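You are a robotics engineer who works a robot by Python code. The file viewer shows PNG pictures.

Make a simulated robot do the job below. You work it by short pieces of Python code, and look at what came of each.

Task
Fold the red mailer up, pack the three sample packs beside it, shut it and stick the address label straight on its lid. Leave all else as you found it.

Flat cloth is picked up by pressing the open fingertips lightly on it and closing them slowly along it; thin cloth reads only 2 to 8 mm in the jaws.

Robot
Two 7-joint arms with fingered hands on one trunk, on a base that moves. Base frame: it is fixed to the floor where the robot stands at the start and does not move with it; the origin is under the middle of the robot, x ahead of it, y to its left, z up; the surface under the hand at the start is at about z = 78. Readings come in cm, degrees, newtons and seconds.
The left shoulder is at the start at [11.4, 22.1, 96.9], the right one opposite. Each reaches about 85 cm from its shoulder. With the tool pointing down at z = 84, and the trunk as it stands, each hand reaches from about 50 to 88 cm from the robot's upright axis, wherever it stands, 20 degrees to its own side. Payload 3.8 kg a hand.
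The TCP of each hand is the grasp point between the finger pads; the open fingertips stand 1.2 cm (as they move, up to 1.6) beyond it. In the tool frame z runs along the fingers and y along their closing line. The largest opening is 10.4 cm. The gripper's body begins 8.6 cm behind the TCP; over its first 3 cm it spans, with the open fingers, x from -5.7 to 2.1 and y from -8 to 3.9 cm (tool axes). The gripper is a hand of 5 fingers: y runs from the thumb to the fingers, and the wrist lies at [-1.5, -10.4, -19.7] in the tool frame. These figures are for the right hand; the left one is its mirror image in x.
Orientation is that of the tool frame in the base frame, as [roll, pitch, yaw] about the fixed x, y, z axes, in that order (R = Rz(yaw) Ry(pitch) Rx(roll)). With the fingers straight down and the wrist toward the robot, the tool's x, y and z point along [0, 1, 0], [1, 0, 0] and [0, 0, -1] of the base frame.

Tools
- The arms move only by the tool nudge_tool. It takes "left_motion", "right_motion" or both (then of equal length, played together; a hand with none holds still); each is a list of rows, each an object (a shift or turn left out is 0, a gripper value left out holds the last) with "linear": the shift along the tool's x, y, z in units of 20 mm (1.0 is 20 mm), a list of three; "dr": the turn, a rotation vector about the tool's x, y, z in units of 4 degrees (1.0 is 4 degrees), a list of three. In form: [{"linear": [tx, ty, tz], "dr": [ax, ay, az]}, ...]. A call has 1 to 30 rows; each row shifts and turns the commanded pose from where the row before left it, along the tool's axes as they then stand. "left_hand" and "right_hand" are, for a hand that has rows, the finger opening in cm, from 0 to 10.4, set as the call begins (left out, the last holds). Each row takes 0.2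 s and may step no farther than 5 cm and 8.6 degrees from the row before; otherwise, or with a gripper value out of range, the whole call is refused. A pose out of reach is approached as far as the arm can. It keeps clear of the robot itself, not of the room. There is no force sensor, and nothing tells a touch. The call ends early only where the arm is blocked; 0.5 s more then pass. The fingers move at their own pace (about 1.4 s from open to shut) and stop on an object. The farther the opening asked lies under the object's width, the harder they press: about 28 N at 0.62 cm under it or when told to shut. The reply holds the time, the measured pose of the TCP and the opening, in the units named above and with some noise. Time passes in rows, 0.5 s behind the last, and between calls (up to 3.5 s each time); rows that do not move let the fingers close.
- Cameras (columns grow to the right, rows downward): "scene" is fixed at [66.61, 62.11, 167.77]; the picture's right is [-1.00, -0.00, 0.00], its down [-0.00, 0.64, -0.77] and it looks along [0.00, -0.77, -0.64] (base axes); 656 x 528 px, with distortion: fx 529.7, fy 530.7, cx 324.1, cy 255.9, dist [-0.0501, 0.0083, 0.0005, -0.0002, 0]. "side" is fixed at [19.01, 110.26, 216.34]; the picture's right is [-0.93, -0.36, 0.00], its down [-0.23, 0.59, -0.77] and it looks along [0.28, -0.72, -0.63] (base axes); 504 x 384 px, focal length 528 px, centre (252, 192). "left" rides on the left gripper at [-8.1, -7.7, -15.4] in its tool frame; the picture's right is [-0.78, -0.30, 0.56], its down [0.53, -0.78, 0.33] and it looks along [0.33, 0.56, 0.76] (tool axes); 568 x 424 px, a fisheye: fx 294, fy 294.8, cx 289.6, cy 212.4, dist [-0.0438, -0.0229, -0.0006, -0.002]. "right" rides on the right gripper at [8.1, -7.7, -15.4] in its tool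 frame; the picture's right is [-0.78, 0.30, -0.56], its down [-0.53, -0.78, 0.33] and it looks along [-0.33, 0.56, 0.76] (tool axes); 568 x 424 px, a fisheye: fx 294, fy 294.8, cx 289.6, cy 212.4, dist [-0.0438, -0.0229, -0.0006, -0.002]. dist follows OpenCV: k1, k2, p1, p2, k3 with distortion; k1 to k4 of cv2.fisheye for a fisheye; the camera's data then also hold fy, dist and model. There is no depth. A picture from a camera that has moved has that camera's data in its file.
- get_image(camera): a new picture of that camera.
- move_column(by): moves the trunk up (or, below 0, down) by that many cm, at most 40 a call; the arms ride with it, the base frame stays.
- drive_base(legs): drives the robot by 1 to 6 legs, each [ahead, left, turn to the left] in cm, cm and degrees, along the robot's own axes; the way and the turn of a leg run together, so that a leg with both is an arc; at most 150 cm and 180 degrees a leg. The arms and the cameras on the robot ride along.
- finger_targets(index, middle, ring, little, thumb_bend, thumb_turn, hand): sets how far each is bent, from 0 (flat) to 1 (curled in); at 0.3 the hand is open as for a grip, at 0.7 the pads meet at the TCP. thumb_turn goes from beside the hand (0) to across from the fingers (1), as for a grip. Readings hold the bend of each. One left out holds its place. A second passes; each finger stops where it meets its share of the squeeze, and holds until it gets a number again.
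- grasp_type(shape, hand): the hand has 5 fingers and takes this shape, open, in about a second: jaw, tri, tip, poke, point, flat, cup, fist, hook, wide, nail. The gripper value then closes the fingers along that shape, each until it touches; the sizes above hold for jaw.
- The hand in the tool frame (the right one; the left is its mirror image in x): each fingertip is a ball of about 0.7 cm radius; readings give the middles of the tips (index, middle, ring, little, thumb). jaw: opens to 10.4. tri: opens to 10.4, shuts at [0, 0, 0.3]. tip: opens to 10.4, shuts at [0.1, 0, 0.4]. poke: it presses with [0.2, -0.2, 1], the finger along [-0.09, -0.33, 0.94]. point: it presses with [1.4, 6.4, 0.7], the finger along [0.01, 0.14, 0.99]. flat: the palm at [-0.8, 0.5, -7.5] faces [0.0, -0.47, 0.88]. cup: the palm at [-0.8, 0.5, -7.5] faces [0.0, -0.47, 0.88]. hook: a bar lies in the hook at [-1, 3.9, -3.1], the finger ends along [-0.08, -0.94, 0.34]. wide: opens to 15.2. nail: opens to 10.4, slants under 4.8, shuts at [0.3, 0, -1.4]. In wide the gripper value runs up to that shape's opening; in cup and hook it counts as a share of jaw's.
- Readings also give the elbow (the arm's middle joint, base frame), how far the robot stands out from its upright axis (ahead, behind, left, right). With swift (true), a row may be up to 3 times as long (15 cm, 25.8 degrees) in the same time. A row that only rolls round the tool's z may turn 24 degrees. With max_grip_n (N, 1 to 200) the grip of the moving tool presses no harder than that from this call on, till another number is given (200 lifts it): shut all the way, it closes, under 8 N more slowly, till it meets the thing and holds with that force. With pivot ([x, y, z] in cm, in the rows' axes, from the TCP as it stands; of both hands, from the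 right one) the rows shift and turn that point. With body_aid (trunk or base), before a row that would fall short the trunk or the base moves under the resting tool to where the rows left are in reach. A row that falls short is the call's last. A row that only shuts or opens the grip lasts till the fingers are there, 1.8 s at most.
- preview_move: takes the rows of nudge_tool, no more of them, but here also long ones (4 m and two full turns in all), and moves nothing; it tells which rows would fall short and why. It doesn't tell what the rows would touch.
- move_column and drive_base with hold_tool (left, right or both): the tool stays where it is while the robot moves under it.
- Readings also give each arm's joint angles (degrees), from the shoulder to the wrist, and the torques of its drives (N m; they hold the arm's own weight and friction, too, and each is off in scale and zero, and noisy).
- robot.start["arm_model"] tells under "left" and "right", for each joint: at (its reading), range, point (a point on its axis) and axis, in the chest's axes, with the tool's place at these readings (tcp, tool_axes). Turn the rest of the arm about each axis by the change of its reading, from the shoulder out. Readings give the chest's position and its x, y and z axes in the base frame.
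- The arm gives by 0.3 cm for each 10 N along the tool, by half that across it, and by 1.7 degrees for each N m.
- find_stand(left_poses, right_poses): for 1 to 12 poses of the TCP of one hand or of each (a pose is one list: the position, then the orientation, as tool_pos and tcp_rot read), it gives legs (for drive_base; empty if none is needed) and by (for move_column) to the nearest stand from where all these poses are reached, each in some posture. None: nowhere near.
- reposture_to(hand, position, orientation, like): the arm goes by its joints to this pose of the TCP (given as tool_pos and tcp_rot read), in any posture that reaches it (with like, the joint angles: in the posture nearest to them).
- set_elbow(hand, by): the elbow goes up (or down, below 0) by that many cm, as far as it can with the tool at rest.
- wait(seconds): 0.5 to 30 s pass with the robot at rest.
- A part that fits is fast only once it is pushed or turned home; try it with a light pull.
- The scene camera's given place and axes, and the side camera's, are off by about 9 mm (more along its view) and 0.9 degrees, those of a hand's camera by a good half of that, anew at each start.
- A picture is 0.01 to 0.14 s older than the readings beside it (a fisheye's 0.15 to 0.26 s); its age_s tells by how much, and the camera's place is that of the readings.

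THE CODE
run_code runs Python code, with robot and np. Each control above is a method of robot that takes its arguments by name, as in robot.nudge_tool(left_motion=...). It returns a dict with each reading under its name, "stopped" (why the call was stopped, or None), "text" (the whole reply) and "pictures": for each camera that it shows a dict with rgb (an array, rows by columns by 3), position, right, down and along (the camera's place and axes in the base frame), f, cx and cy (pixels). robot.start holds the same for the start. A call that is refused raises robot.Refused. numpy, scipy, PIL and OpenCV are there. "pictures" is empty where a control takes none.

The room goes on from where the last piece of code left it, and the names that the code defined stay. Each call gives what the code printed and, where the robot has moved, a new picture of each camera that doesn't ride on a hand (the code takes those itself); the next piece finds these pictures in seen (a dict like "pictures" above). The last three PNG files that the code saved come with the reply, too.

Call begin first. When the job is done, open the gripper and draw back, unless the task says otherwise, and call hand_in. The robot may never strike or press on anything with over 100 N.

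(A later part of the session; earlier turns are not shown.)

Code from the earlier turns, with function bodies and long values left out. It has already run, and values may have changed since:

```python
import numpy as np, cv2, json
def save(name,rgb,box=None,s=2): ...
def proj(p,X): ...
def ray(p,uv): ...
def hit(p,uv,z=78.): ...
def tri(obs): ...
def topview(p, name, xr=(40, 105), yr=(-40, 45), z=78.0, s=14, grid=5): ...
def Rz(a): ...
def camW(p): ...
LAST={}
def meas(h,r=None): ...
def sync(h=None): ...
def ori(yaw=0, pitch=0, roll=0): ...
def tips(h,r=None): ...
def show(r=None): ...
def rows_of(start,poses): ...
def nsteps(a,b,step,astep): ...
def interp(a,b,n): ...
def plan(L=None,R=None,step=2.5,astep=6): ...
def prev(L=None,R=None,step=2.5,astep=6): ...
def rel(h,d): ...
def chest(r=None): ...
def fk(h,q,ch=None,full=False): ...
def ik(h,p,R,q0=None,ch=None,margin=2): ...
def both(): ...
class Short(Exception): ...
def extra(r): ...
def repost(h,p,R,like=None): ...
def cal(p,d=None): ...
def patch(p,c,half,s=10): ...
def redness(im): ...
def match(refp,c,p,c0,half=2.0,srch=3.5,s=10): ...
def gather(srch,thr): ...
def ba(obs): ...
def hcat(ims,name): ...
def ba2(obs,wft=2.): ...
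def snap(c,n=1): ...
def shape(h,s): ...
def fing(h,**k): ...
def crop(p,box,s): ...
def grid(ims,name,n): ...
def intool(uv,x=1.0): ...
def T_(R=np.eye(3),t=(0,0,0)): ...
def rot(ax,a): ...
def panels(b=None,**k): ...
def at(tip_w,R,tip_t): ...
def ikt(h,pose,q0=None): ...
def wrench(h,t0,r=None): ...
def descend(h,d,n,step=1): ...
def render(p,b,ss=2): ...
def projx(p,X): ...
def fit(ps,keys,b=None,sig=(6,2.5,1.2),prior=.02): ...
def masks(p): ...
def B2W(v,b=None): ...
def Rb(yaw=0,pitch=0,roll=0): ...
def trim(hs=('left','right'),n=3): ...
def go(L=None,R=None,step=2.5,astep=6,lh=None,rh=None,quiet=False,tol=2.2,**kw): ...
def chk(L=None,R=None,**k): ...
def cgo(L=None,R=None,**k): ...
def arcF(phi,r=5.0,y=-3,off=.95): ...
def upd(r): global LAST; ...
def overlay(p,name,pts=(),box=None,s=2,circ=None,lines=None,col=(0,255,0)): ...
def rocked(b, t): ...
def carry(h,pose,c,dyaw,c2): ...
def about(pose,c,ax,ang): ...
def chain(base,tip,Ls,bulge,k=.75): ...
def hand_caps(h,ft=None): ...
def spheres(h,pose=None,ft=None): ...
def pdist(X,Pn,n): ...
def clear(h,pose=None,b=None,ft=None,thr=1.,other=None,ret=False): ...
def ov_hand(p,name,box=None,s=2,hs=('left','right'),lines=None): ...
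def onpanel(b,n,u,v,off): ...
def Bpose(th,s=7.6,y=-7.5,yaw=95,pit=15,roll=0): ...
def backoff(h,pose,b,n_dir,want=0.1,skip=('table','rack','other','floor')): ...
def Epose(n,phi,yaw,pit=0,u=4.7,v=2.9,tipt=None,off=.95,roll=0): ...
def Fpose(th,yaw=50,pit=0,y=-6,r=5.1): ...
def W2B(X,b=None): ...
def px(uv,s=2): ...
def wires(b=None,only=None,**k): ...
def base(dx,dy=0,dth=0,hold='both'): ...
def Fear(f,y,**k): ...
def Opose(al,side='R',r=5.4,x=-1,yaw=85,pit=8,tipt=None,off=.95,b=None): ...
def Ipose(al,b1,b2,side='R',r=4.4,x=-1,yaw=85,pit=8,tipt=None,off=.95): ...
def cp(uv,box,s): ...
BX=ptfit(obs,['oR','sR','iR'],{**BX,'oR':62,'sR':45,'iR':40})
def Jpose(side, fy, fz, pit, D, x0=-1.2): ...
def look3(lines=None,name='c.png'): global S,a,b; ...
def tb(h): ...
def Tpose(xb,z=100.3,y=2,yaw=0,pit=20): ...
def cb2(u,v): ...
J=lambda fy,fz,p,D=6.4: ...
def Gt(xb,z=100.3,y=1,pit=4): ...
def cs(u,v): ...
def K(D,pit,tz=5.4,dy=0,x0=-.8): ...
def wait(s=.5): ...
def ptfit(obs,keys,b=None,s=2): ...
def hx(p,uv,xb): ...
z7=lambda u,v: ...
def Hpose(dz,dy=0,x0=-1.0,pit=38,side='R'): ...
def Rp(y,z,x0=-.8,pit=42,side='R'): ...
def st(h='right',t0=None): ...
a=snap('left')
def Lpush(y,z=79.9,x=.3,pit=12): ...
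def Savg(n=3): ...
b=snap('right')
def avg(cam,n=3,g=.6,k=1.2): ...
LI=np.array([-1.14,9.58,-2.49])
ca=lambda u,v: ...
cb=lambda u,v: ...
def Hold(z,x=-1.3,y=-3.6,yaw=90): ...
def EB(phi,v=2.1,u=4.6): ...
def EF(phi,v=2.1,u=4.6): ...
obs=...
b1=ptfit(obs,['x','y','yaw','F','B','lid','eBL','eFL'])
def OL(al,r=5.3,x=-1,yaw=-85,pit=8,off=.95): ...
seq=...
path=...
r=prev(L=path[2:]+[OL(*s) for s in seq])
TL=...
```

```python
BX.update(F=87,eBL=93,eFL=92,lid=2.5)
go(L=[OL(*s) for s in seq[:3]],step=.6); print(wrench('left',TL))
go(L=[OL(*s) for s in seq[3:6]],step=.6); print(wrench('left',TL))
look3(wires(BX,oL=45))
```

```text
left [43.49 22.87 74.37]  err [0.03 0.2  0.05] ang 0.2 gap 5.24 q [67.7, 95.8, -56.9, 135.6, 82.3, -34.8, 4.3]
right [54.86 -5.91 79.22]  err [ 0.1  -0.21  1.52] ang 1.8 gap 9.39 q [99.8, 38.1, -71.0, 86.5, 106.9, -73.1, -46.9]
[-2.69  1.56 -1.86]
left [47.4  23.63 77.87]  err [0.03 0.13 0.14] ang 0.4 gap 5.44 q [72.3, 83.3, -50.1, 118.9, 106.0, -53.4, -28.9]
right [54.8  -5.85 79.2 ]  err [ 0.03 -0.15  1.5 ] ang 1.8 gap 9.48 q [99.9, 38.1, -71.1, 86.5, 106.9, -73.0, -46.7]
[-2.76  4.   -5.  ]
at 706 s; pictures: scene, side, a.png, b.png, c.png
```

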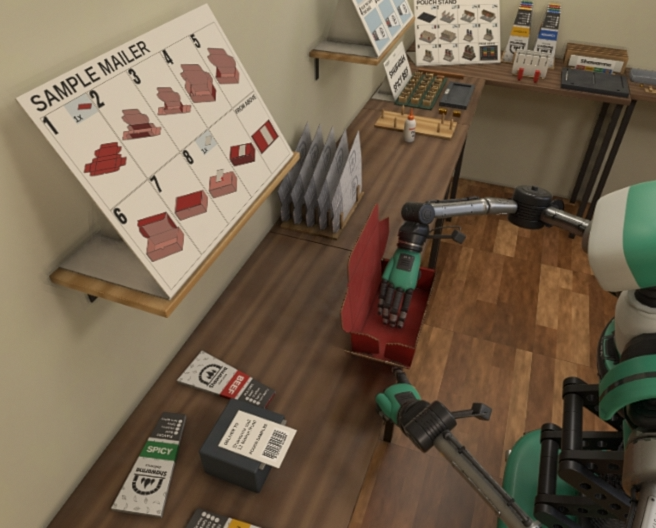

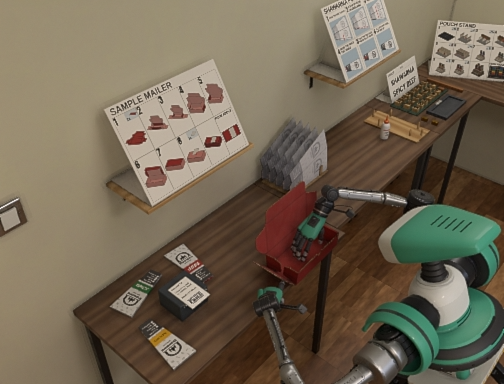

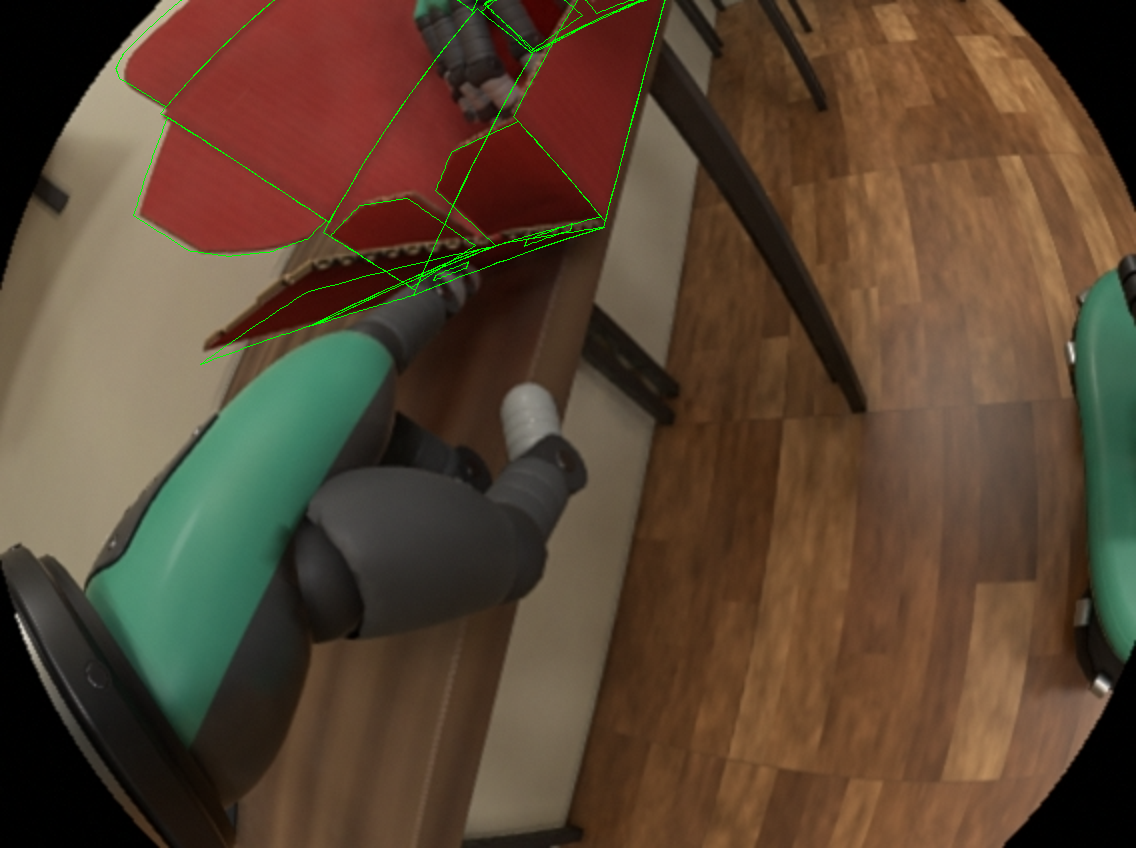

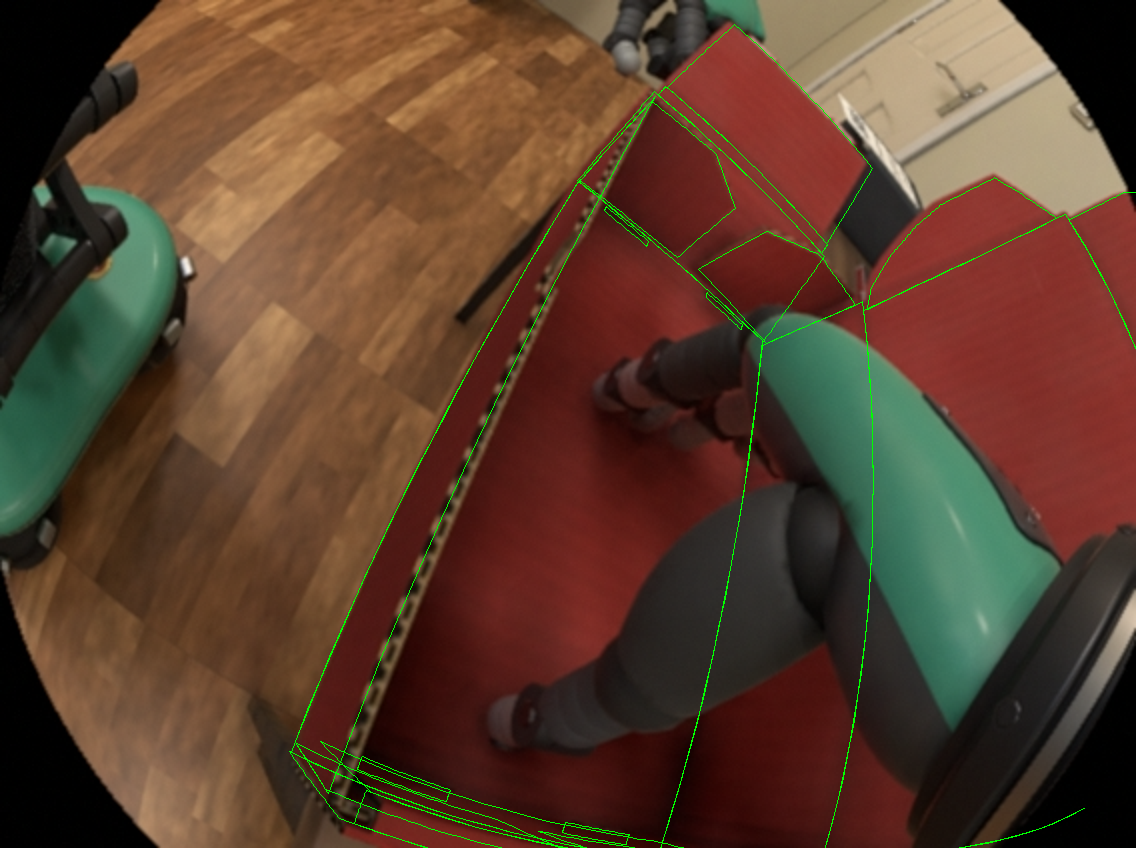

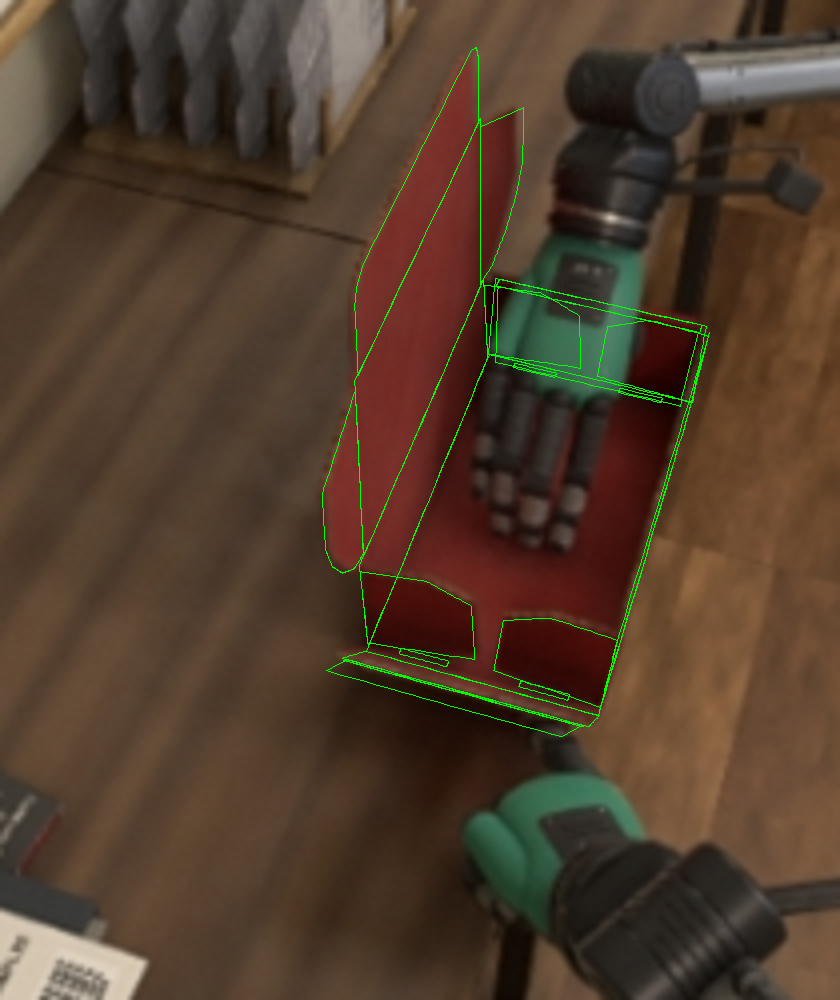

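```python
go(L=[OL(*s) for s in seq[6:8]]+[OL(82),OL(91)],step=.6); print(wrench('left',TL))
def IL(bb,r=4.4,pit=None,al=91,x=-1):
    pit=np.interp(bb,[0,60,90,120],[8,5,-5,-16]) if pit is None else pit
    return Ipose(al,bb/2,bb/2,'L',r,x,-85,pit,LI)
for bb in (10,30,50,70,90,105,120):
    p,b_=IL(bb); print(bb,W2B(p[0]+p[1]@LI).round(1),clear('left',p,b_,thr=.8))
look3(wires(BX,oL=90))
```

```text
left [54.85 20.89 80.01]  err [-0.06  0.08  0.36] ang 0.3 gap 4.96 q [87.1, 56.4, -54.3, 87.4, 113.6, -78.9, -57.9]
right [54.8  -5.81 79.21]  err [ 0.03 -0.1   1.51] ang 2.0 gap 9.38 q [100.1, 38.2, -70.8, 86.8, 107.0, -73.0, -46.5]
[ -2.67   7.43 -11.21]
10 [-1.  12.8 89.6] {'iL': (0.0, 'idx3')}
30 [-1.  11.1 89.3] {'iL': (-0.0, 'idx3')}
50 [-1.   9.6 88.5] {'iL': (-0.1, 'idx3')}
70 [-1.   8.5 87.3] {'iL': (-0.1, 'idx3')}
90 [-1.   7.8 85.8] {'iL': (-0.1, 'idx3')}
105 [-1.   7.7 84.5] {'iL': (-0.1, 'idx3')}
120 [-1.   7.9 83.3] {'oL': (0.5, 'th3'), 'sL': (0.5, 'th3'), 'iL': (-0.1, 'idx3')}
at 713 s; pictures: scene, side, a.png, b.png, c.png
```

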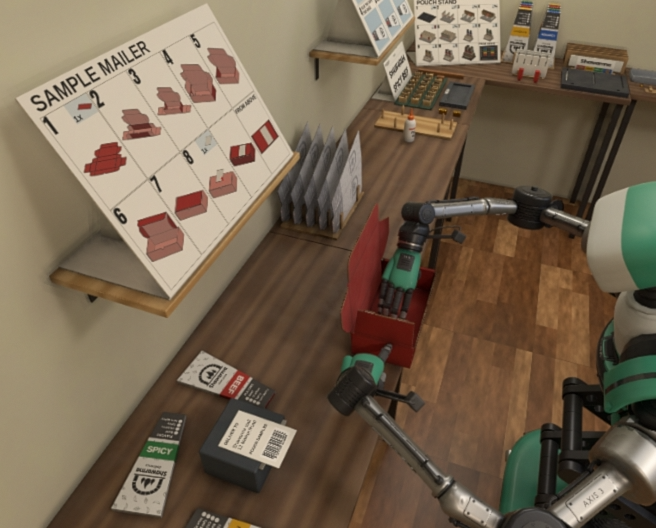

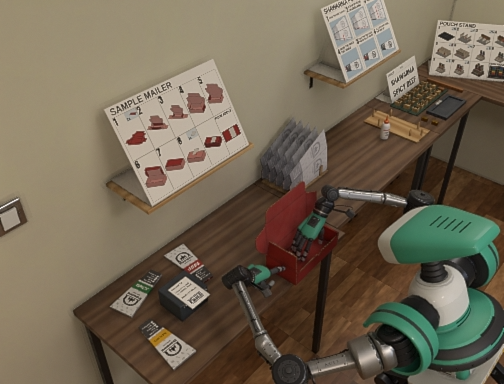

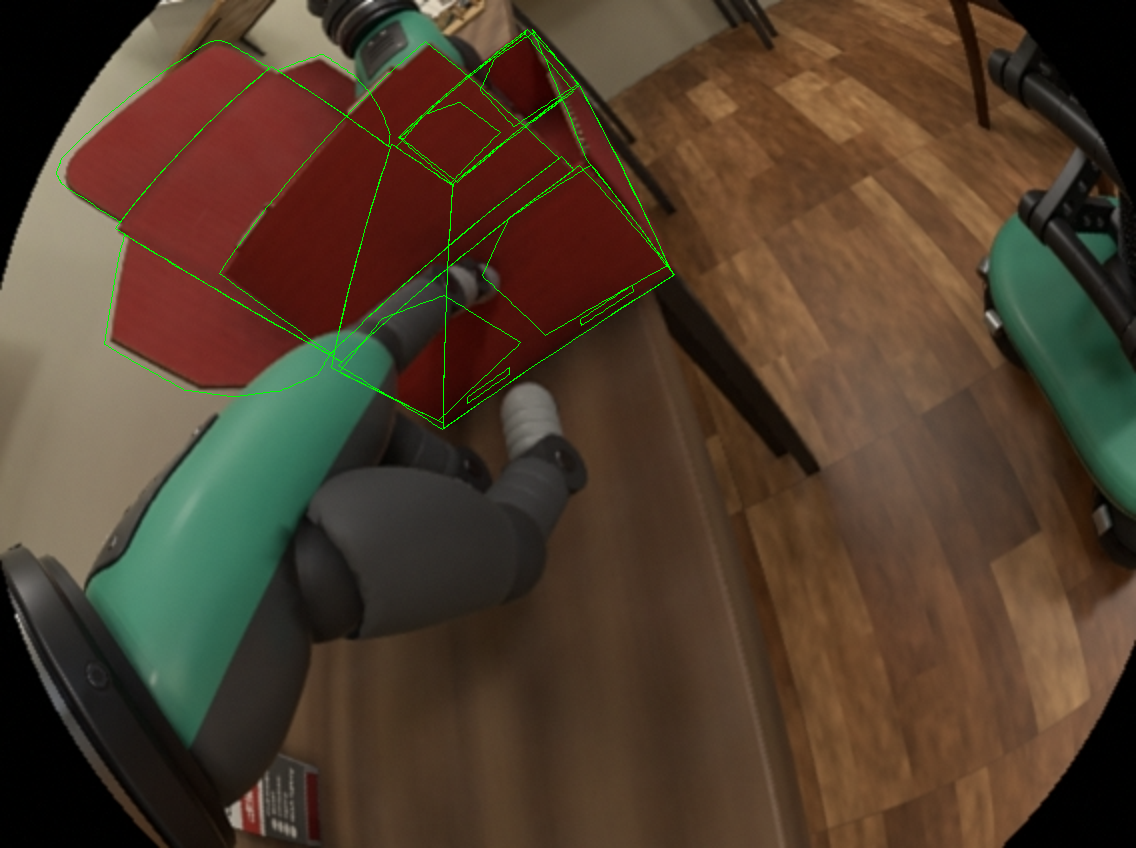

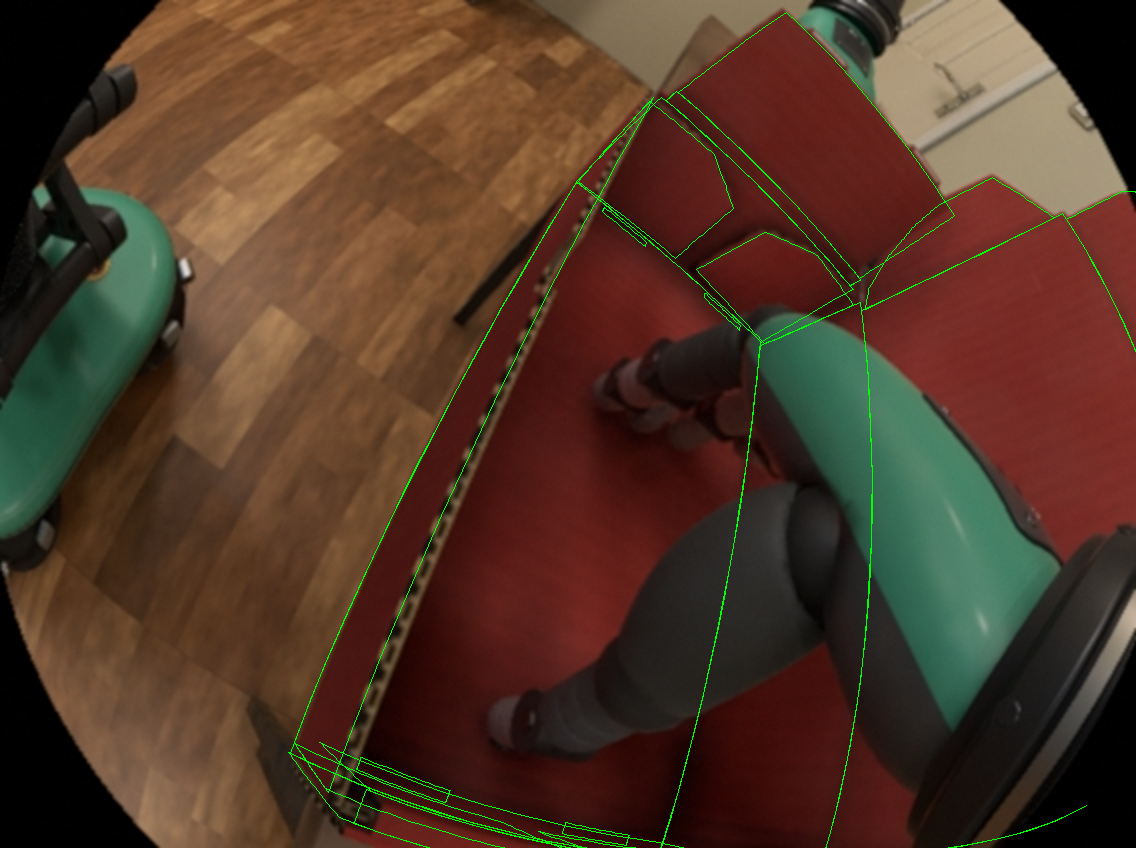

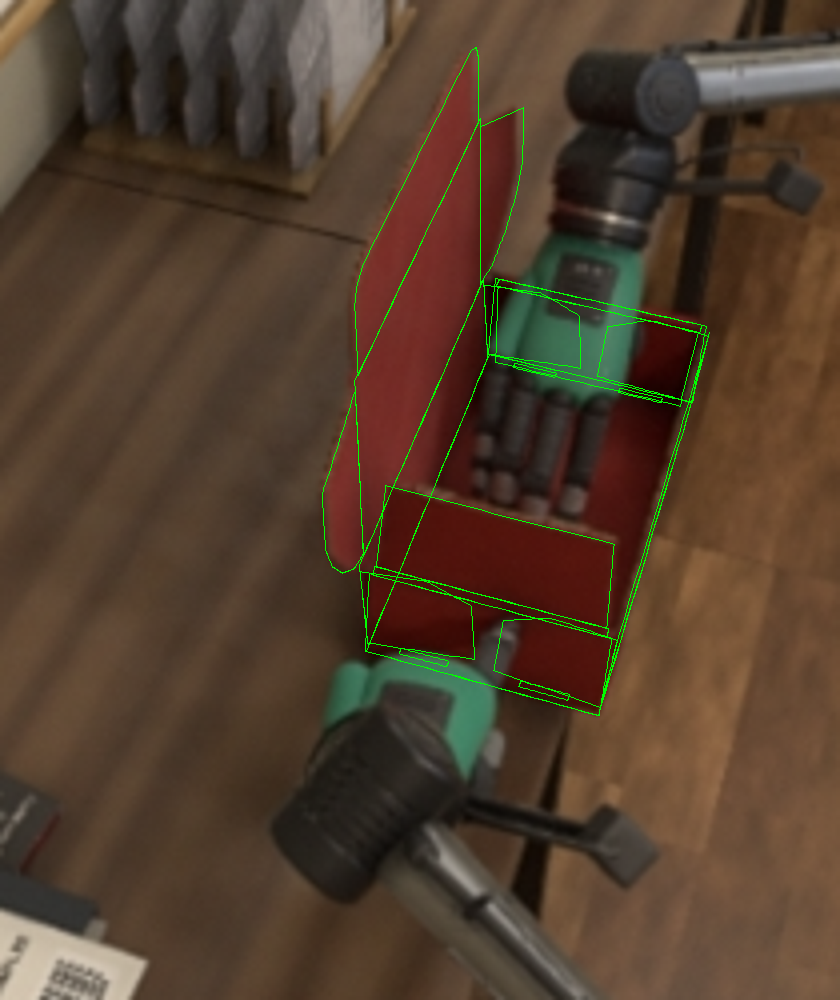

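```python
def IL(bb,r=3.8,pit=None,al=91,x=-.6):
    pit=np.interp(bb,[0,60,90,120],[8,5,-5,-16]) if pit is None else pit
    return Ipose(al,bb*.6,bb*.4,'L',r,x,-87,pit,LI)
go(L=[OL(75),OL(72,r=8,x=-.6),OL(72,r=10.8,x=-.6)],step=1.2,quiet=True)
go(L=[IL(0,al=85)[0]]+[IL(v)[0] for v in (15,30,45,60)],step=.6); print(wrench('left',TL))
go(L=[IL(v)[0] for v in (70,80,90,100)],step=.5); print(wrench('left',TL))
look3(wires(IL(100)[1],only=['oL','sL','iL','eBL','eFL','F','B']))
```

```text
left [55.61 16.83 84.52]  err [-0.08  0.07  0.19] ang 0.8 gap 5.86 q [93.5, 48.3, -54.1, 84.9, 109.5, -84.2, -50.9]
right [54.84 -5.71 79.37]  err [ 0.07 -0.    1.67] ang 1.7 gap 9.25 q [99.8, 38.0, -71.2, 86.4, 106.9, -72.9, -46.8]
[ -1.84   9.3  -11.23]
left [55.56 16.05 84.05]  err [-0.12  0.01  0.1 ] ang 0.6 gap 5.65 q [99.9, 42.9, -59.9, 84.7, 99.7, -90.7, -44.1]
right [54.85 -5.71 79.21]  err [ 0.09 -0.01  1.51] ang 1.8 gap 9.29 q [99.8, 38.0, -71.1, 86.4, 106.9, -72.9, -46.8]
[ -1.52   7.97 -12.36]
at 722 s; pictures: scene, side, a.png, b.png, c.png
```

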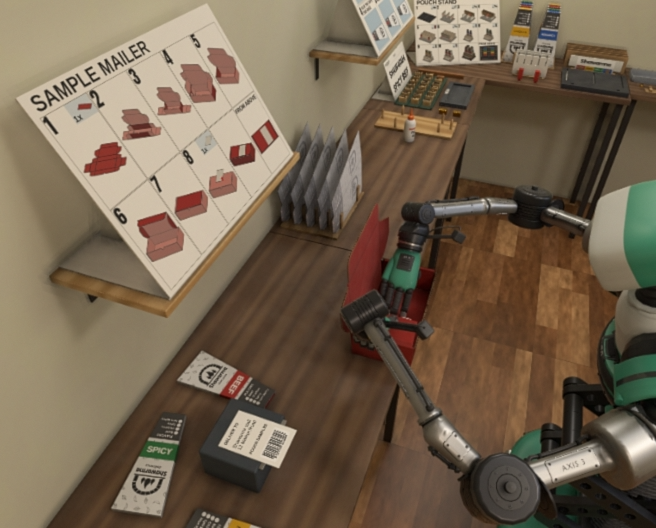

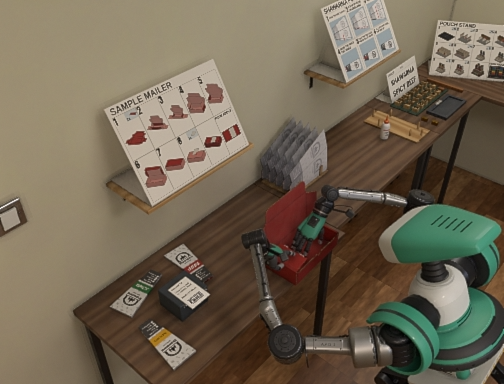

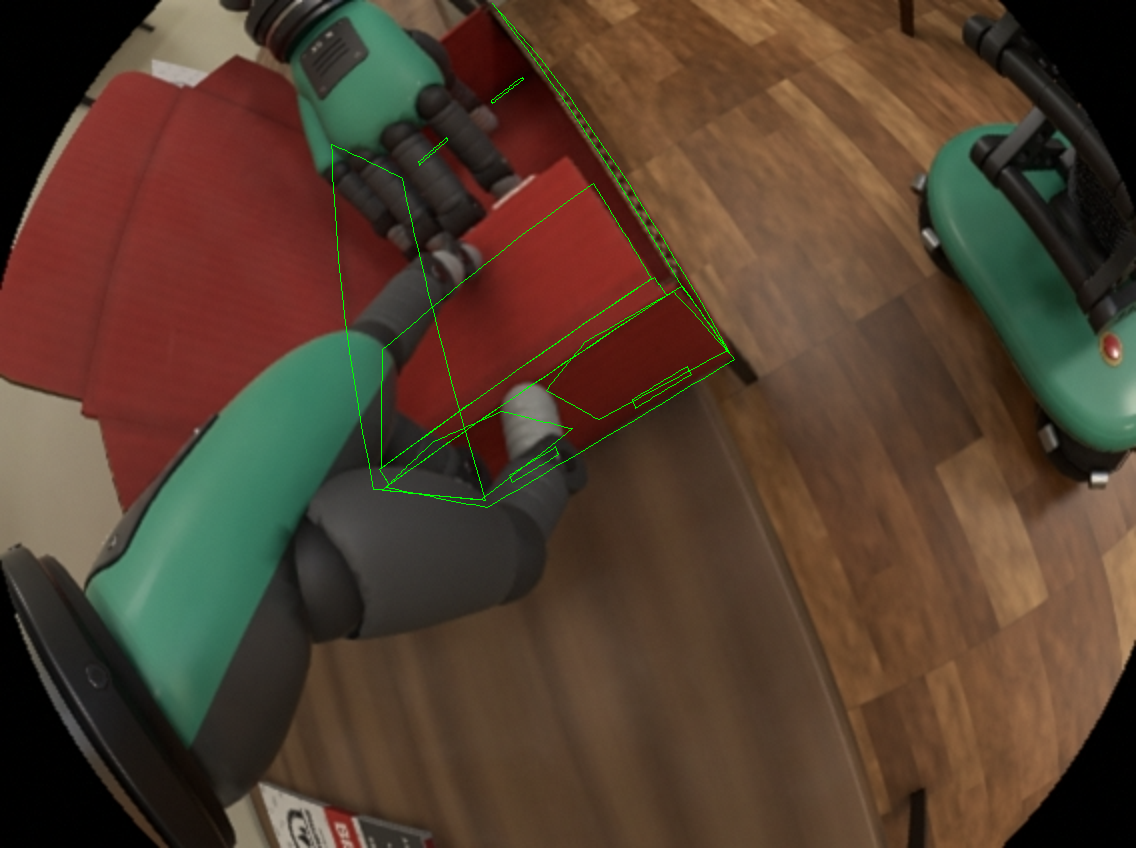

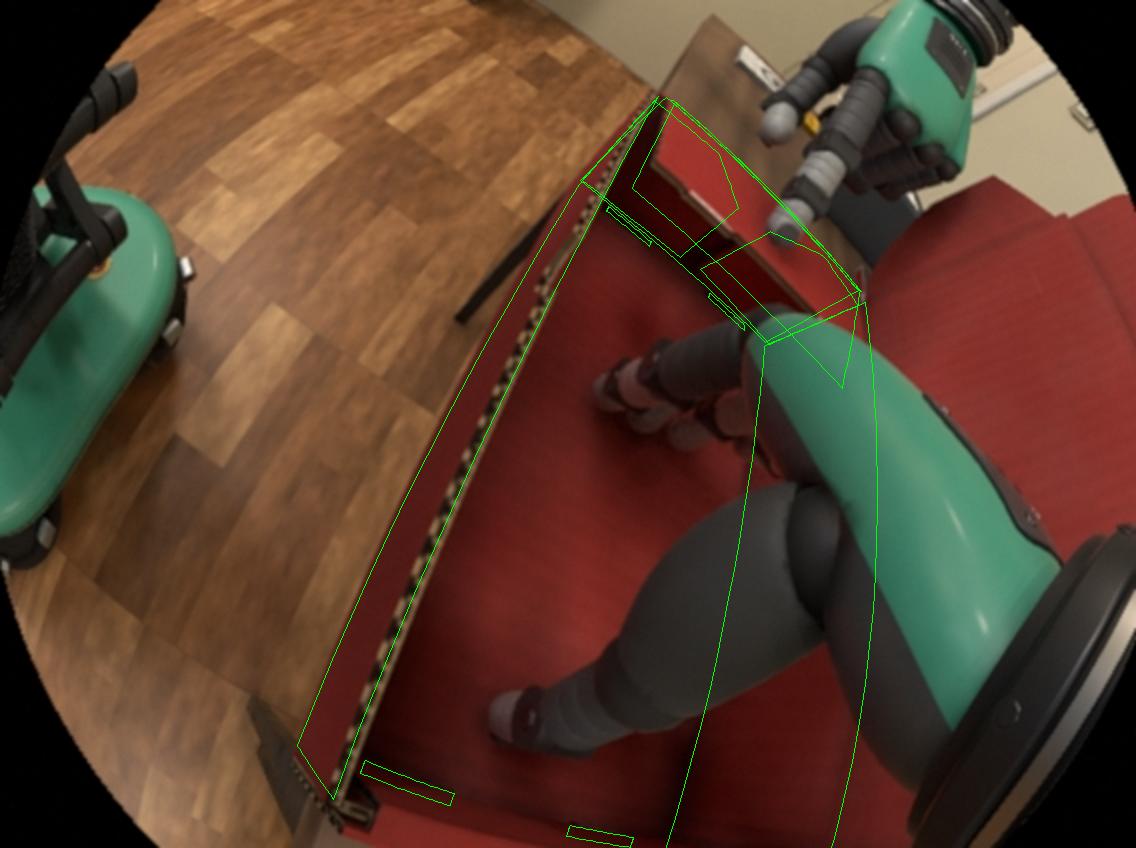

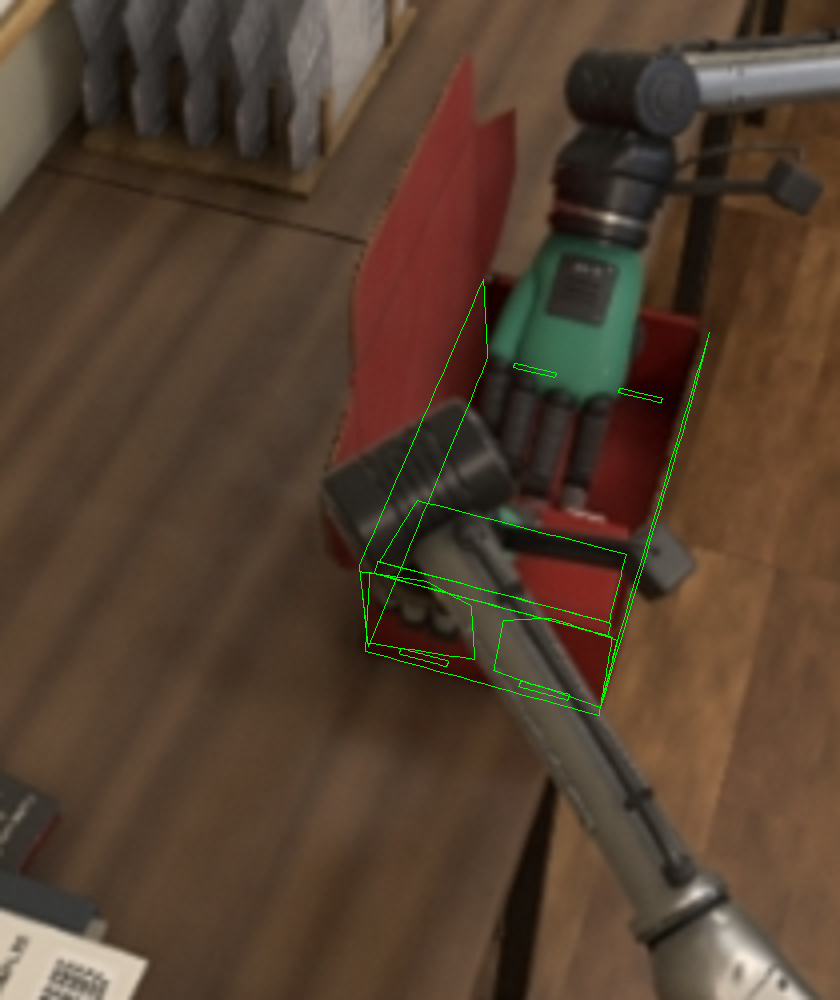

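```python
print(tb('left')); print(LAST['left_fingertips'])
TL=np.array(LAST['left_joint torques'])
for v in (110,120,130,138):
    p,b_=IL(v,r=4.2,pit=np.interp(v,[100,120,140],[-9,-16,-20])); print(v,clear('left',p,b_,thr=.4))
    go(L=p,step=.5,quiet=True); print(tb('left')[[0,4]],wrench('left',TL))
look3(wires(IL(120)[1],only=['oL','sL','iL','eBL','eFL','F','B']))
```

```text
[[-0.97  7.57 85.77]
 [ 0.85 18.04 89.81]
 [ 2.45 18.37 90.24]
 [ 3.55 18.51 90.52]
 [-1.79 14.58 86.18]]
[[-1.49, 10.14, -3.22], [0.96, -0.68, -5.72], [2.58, -0.97, -6.11], [3.69, -1.09, -6.37], [-1.89, 3.11, -2.61]]
110 {}
[[-1.35  7.55 84.59]
 [-1.76 14.12 85.88]] [-2.11  0.03  0.53]
120 {'iL': (0.4, 'idx3')}
[[-0.55  8.03 83.63]
 [-1.7  14.16 85.56]] [-0.83  0.48  1.43]
130 {'iL': (-0.0, 'idx3')}
[[-0.42  7.33 83.69]
 [-1.84 14.54 84.93]] [-2.78  0.2   0.15]
138 {}
[[-1.33  9.01 81.97]
 [-1.73 14.37 84.61]] [ 0.38 -2.76  1.36]
at 728 s; pictures: scene, side, a.png, b.png, c.png
```

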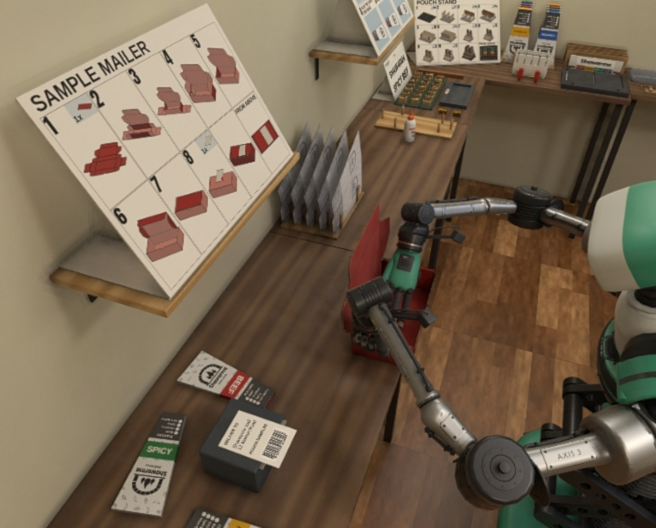

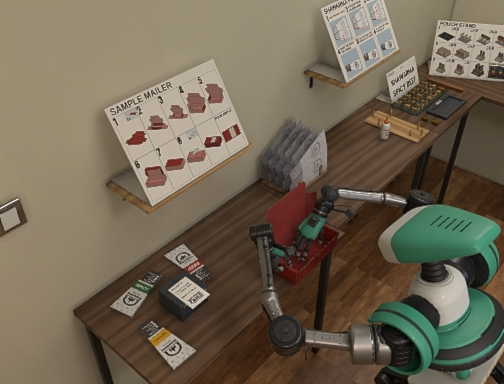

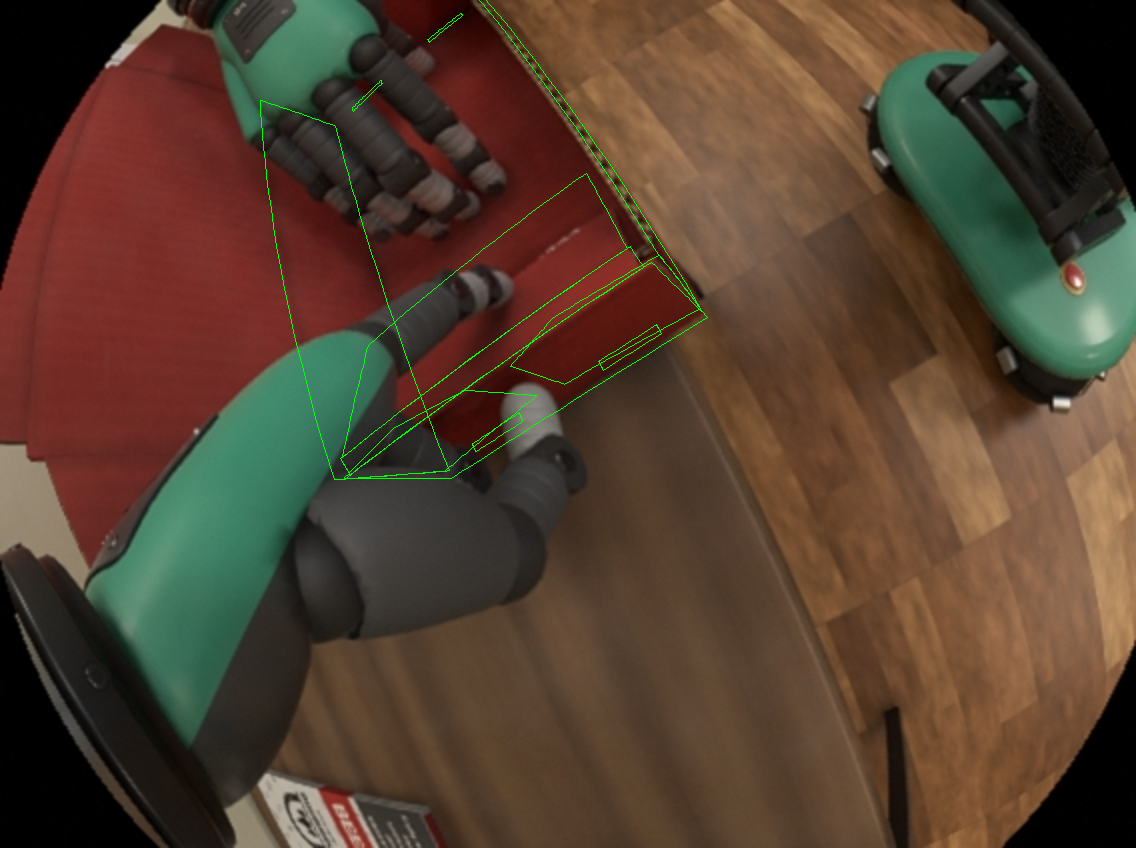

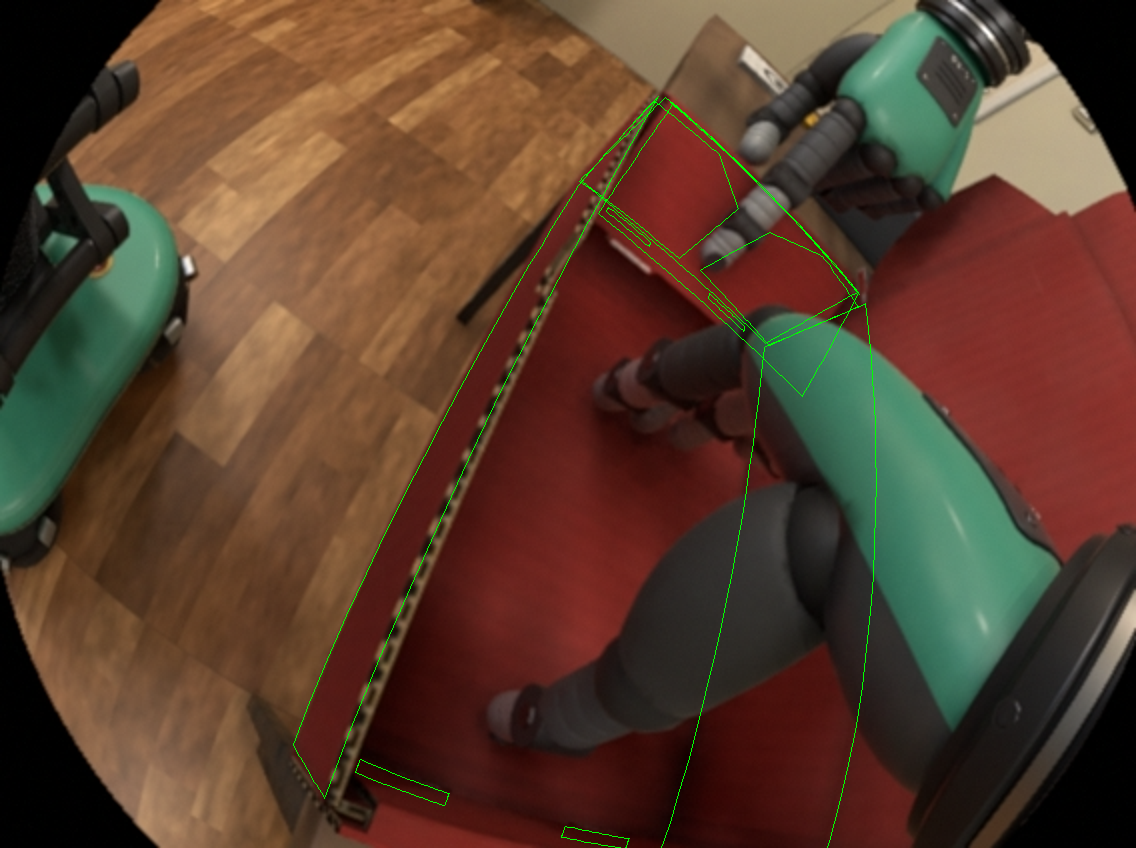

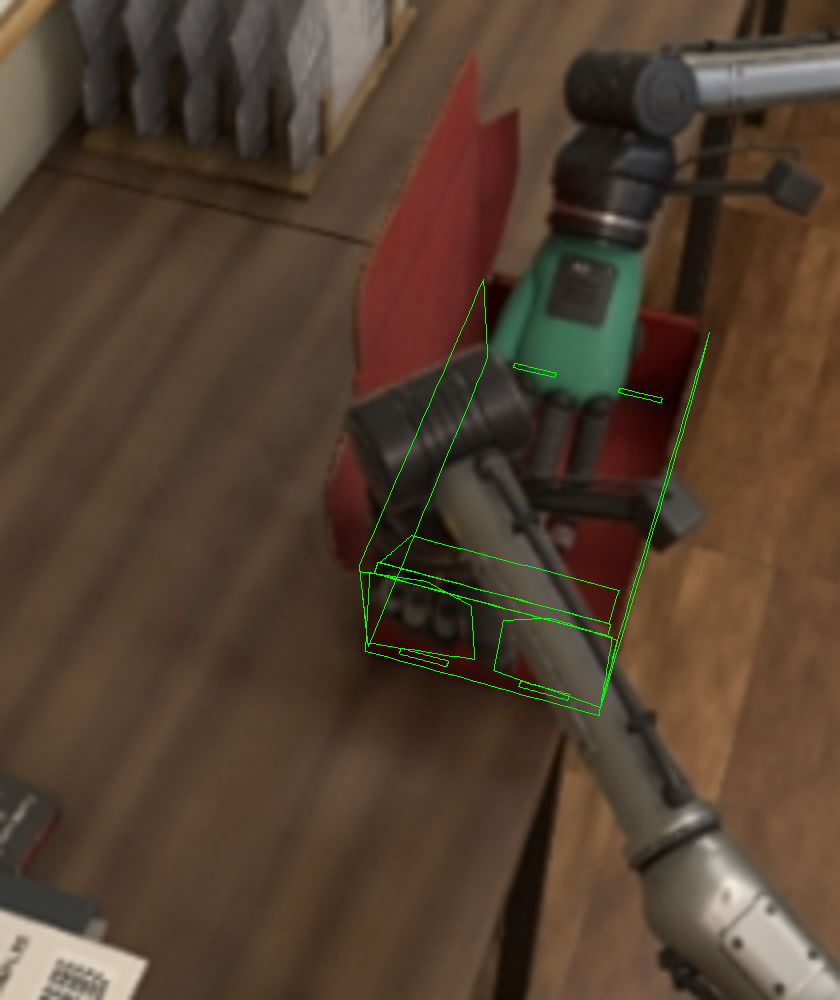

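```python
A=avg('left',3,.6,1.3); Bq=avg('right',3,.6,1.3)
save('a.png',A['rgb'],(240,70,380,210),7); save('b.png',Bq['rgb'],(270,30,450,180),6)
for i in range(3): wait(.5); print(LAST['left_fingertips'][0])
```

```text
[-1.56, 9.27, -2.04]
[-0.8, 9.82, -2.6]
[-1.55, 10.33, -3.33]
at 732 s; pictures: scene, side, a.png, b.png
```

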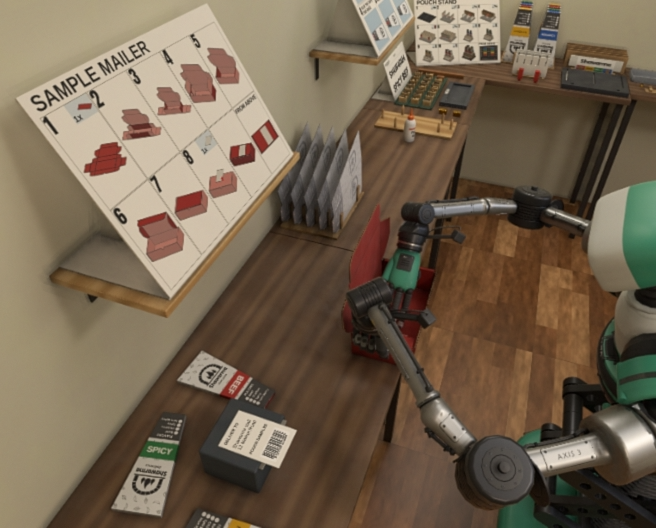

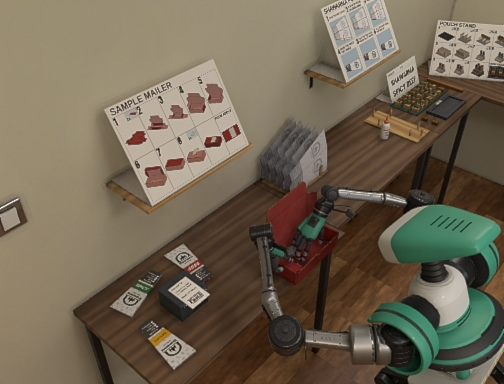

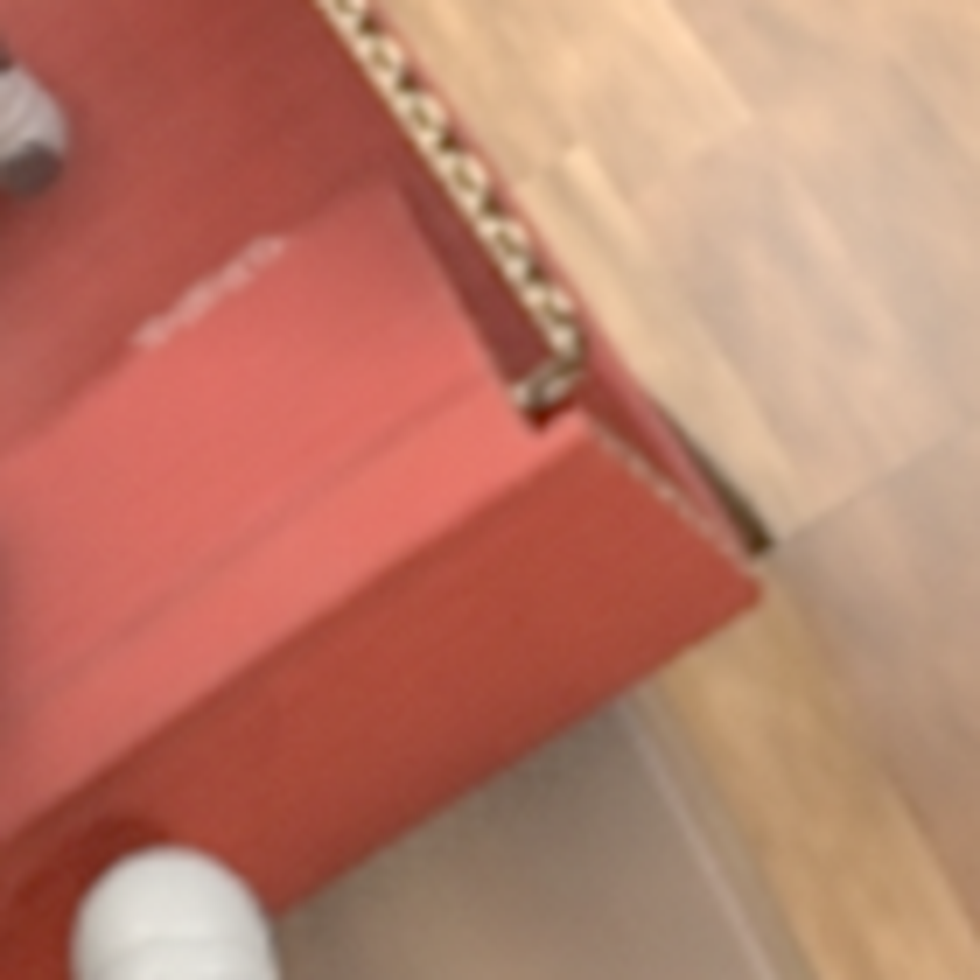

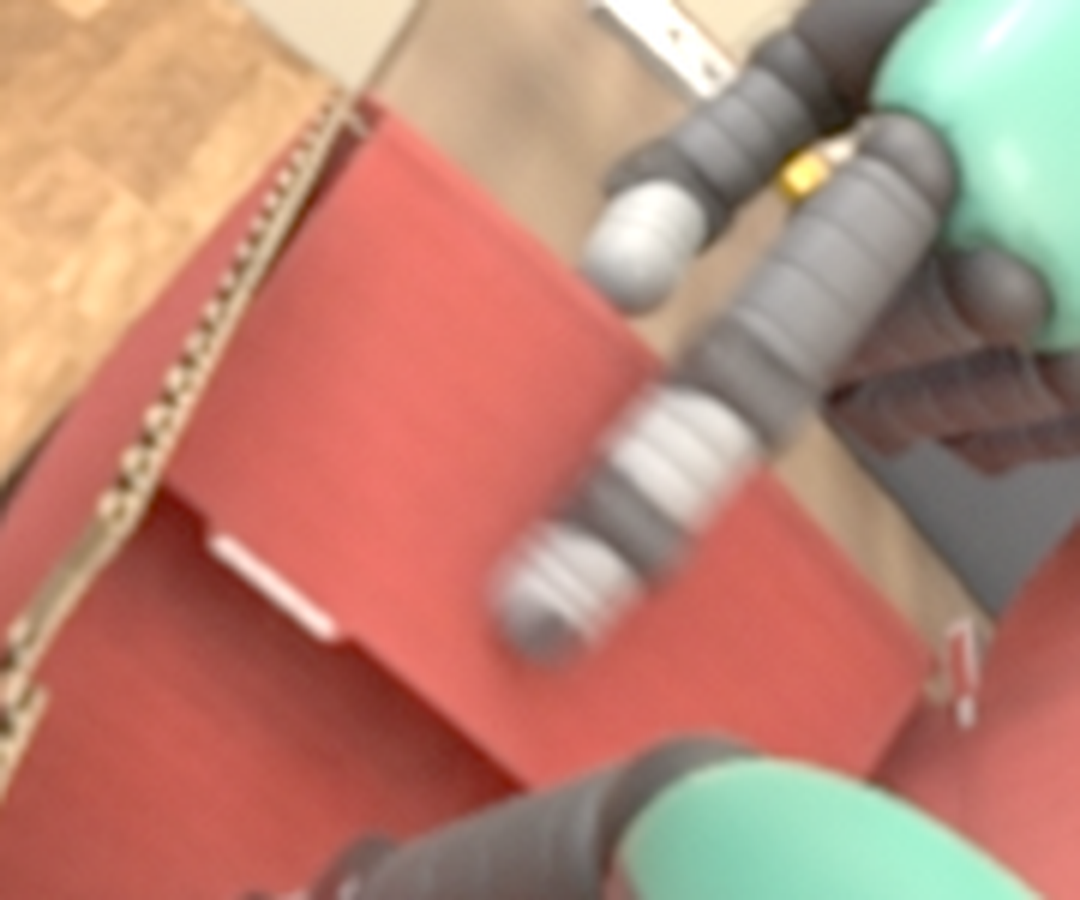

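```python
LT=np.array([-1.89,3.11,-2.61])
def TH(y,z,pit=-20,x=-1.4,yaw=-88): return at(B2W([x,y,z]),Rb(yaw,pit),LT)
go(L=[TH(13.9,84.95),TH(13.3,84.85)],step=.3); print(tb('left')[[0,4]],wrench('left',TL))
fing('left',index=.1); print(tb('left')[[0,4]],wrench('left',TL),[ (k,v) for k,v in LAST.items() if 'bend' in k])
look3(wires(IL(140)[1],only=['oL','sL','iL','F','B']))
```

```text
left [56.04 15.12 83.63]  err [0.01 0.02 0.17] ang 0.5 gap 4.78 q [105.7, 37.0, -66.6, 81.9, 94.3, -95.9, -41.6]
right [54.86 -5.74 79.22]  err [ 0.09 -0.04  1.52] ang 1.6 gap 9.34 q [100.0, 37.9, -71.1, 86.4, 106.8, -73.2, -46.7]
[[-1.26  7.74 82.56]
 [-1.31 13.46 85.07]] [-0.68 -0.14  0.  ]
[[-0.01  8.72 82.04]
 [-1.29 13.42 85.06]] [-1.8  -0.17 -0.71] [('left_bend', [0.09, 1.0, 0.99, 0.98, 0.98, 0.87]), ('right_bend', [0.31, 0.3, 0.3, 0.3, 0.38, 0.97])]
at 738 s; pictures: scene, side, a.png, b.png, c.png
```

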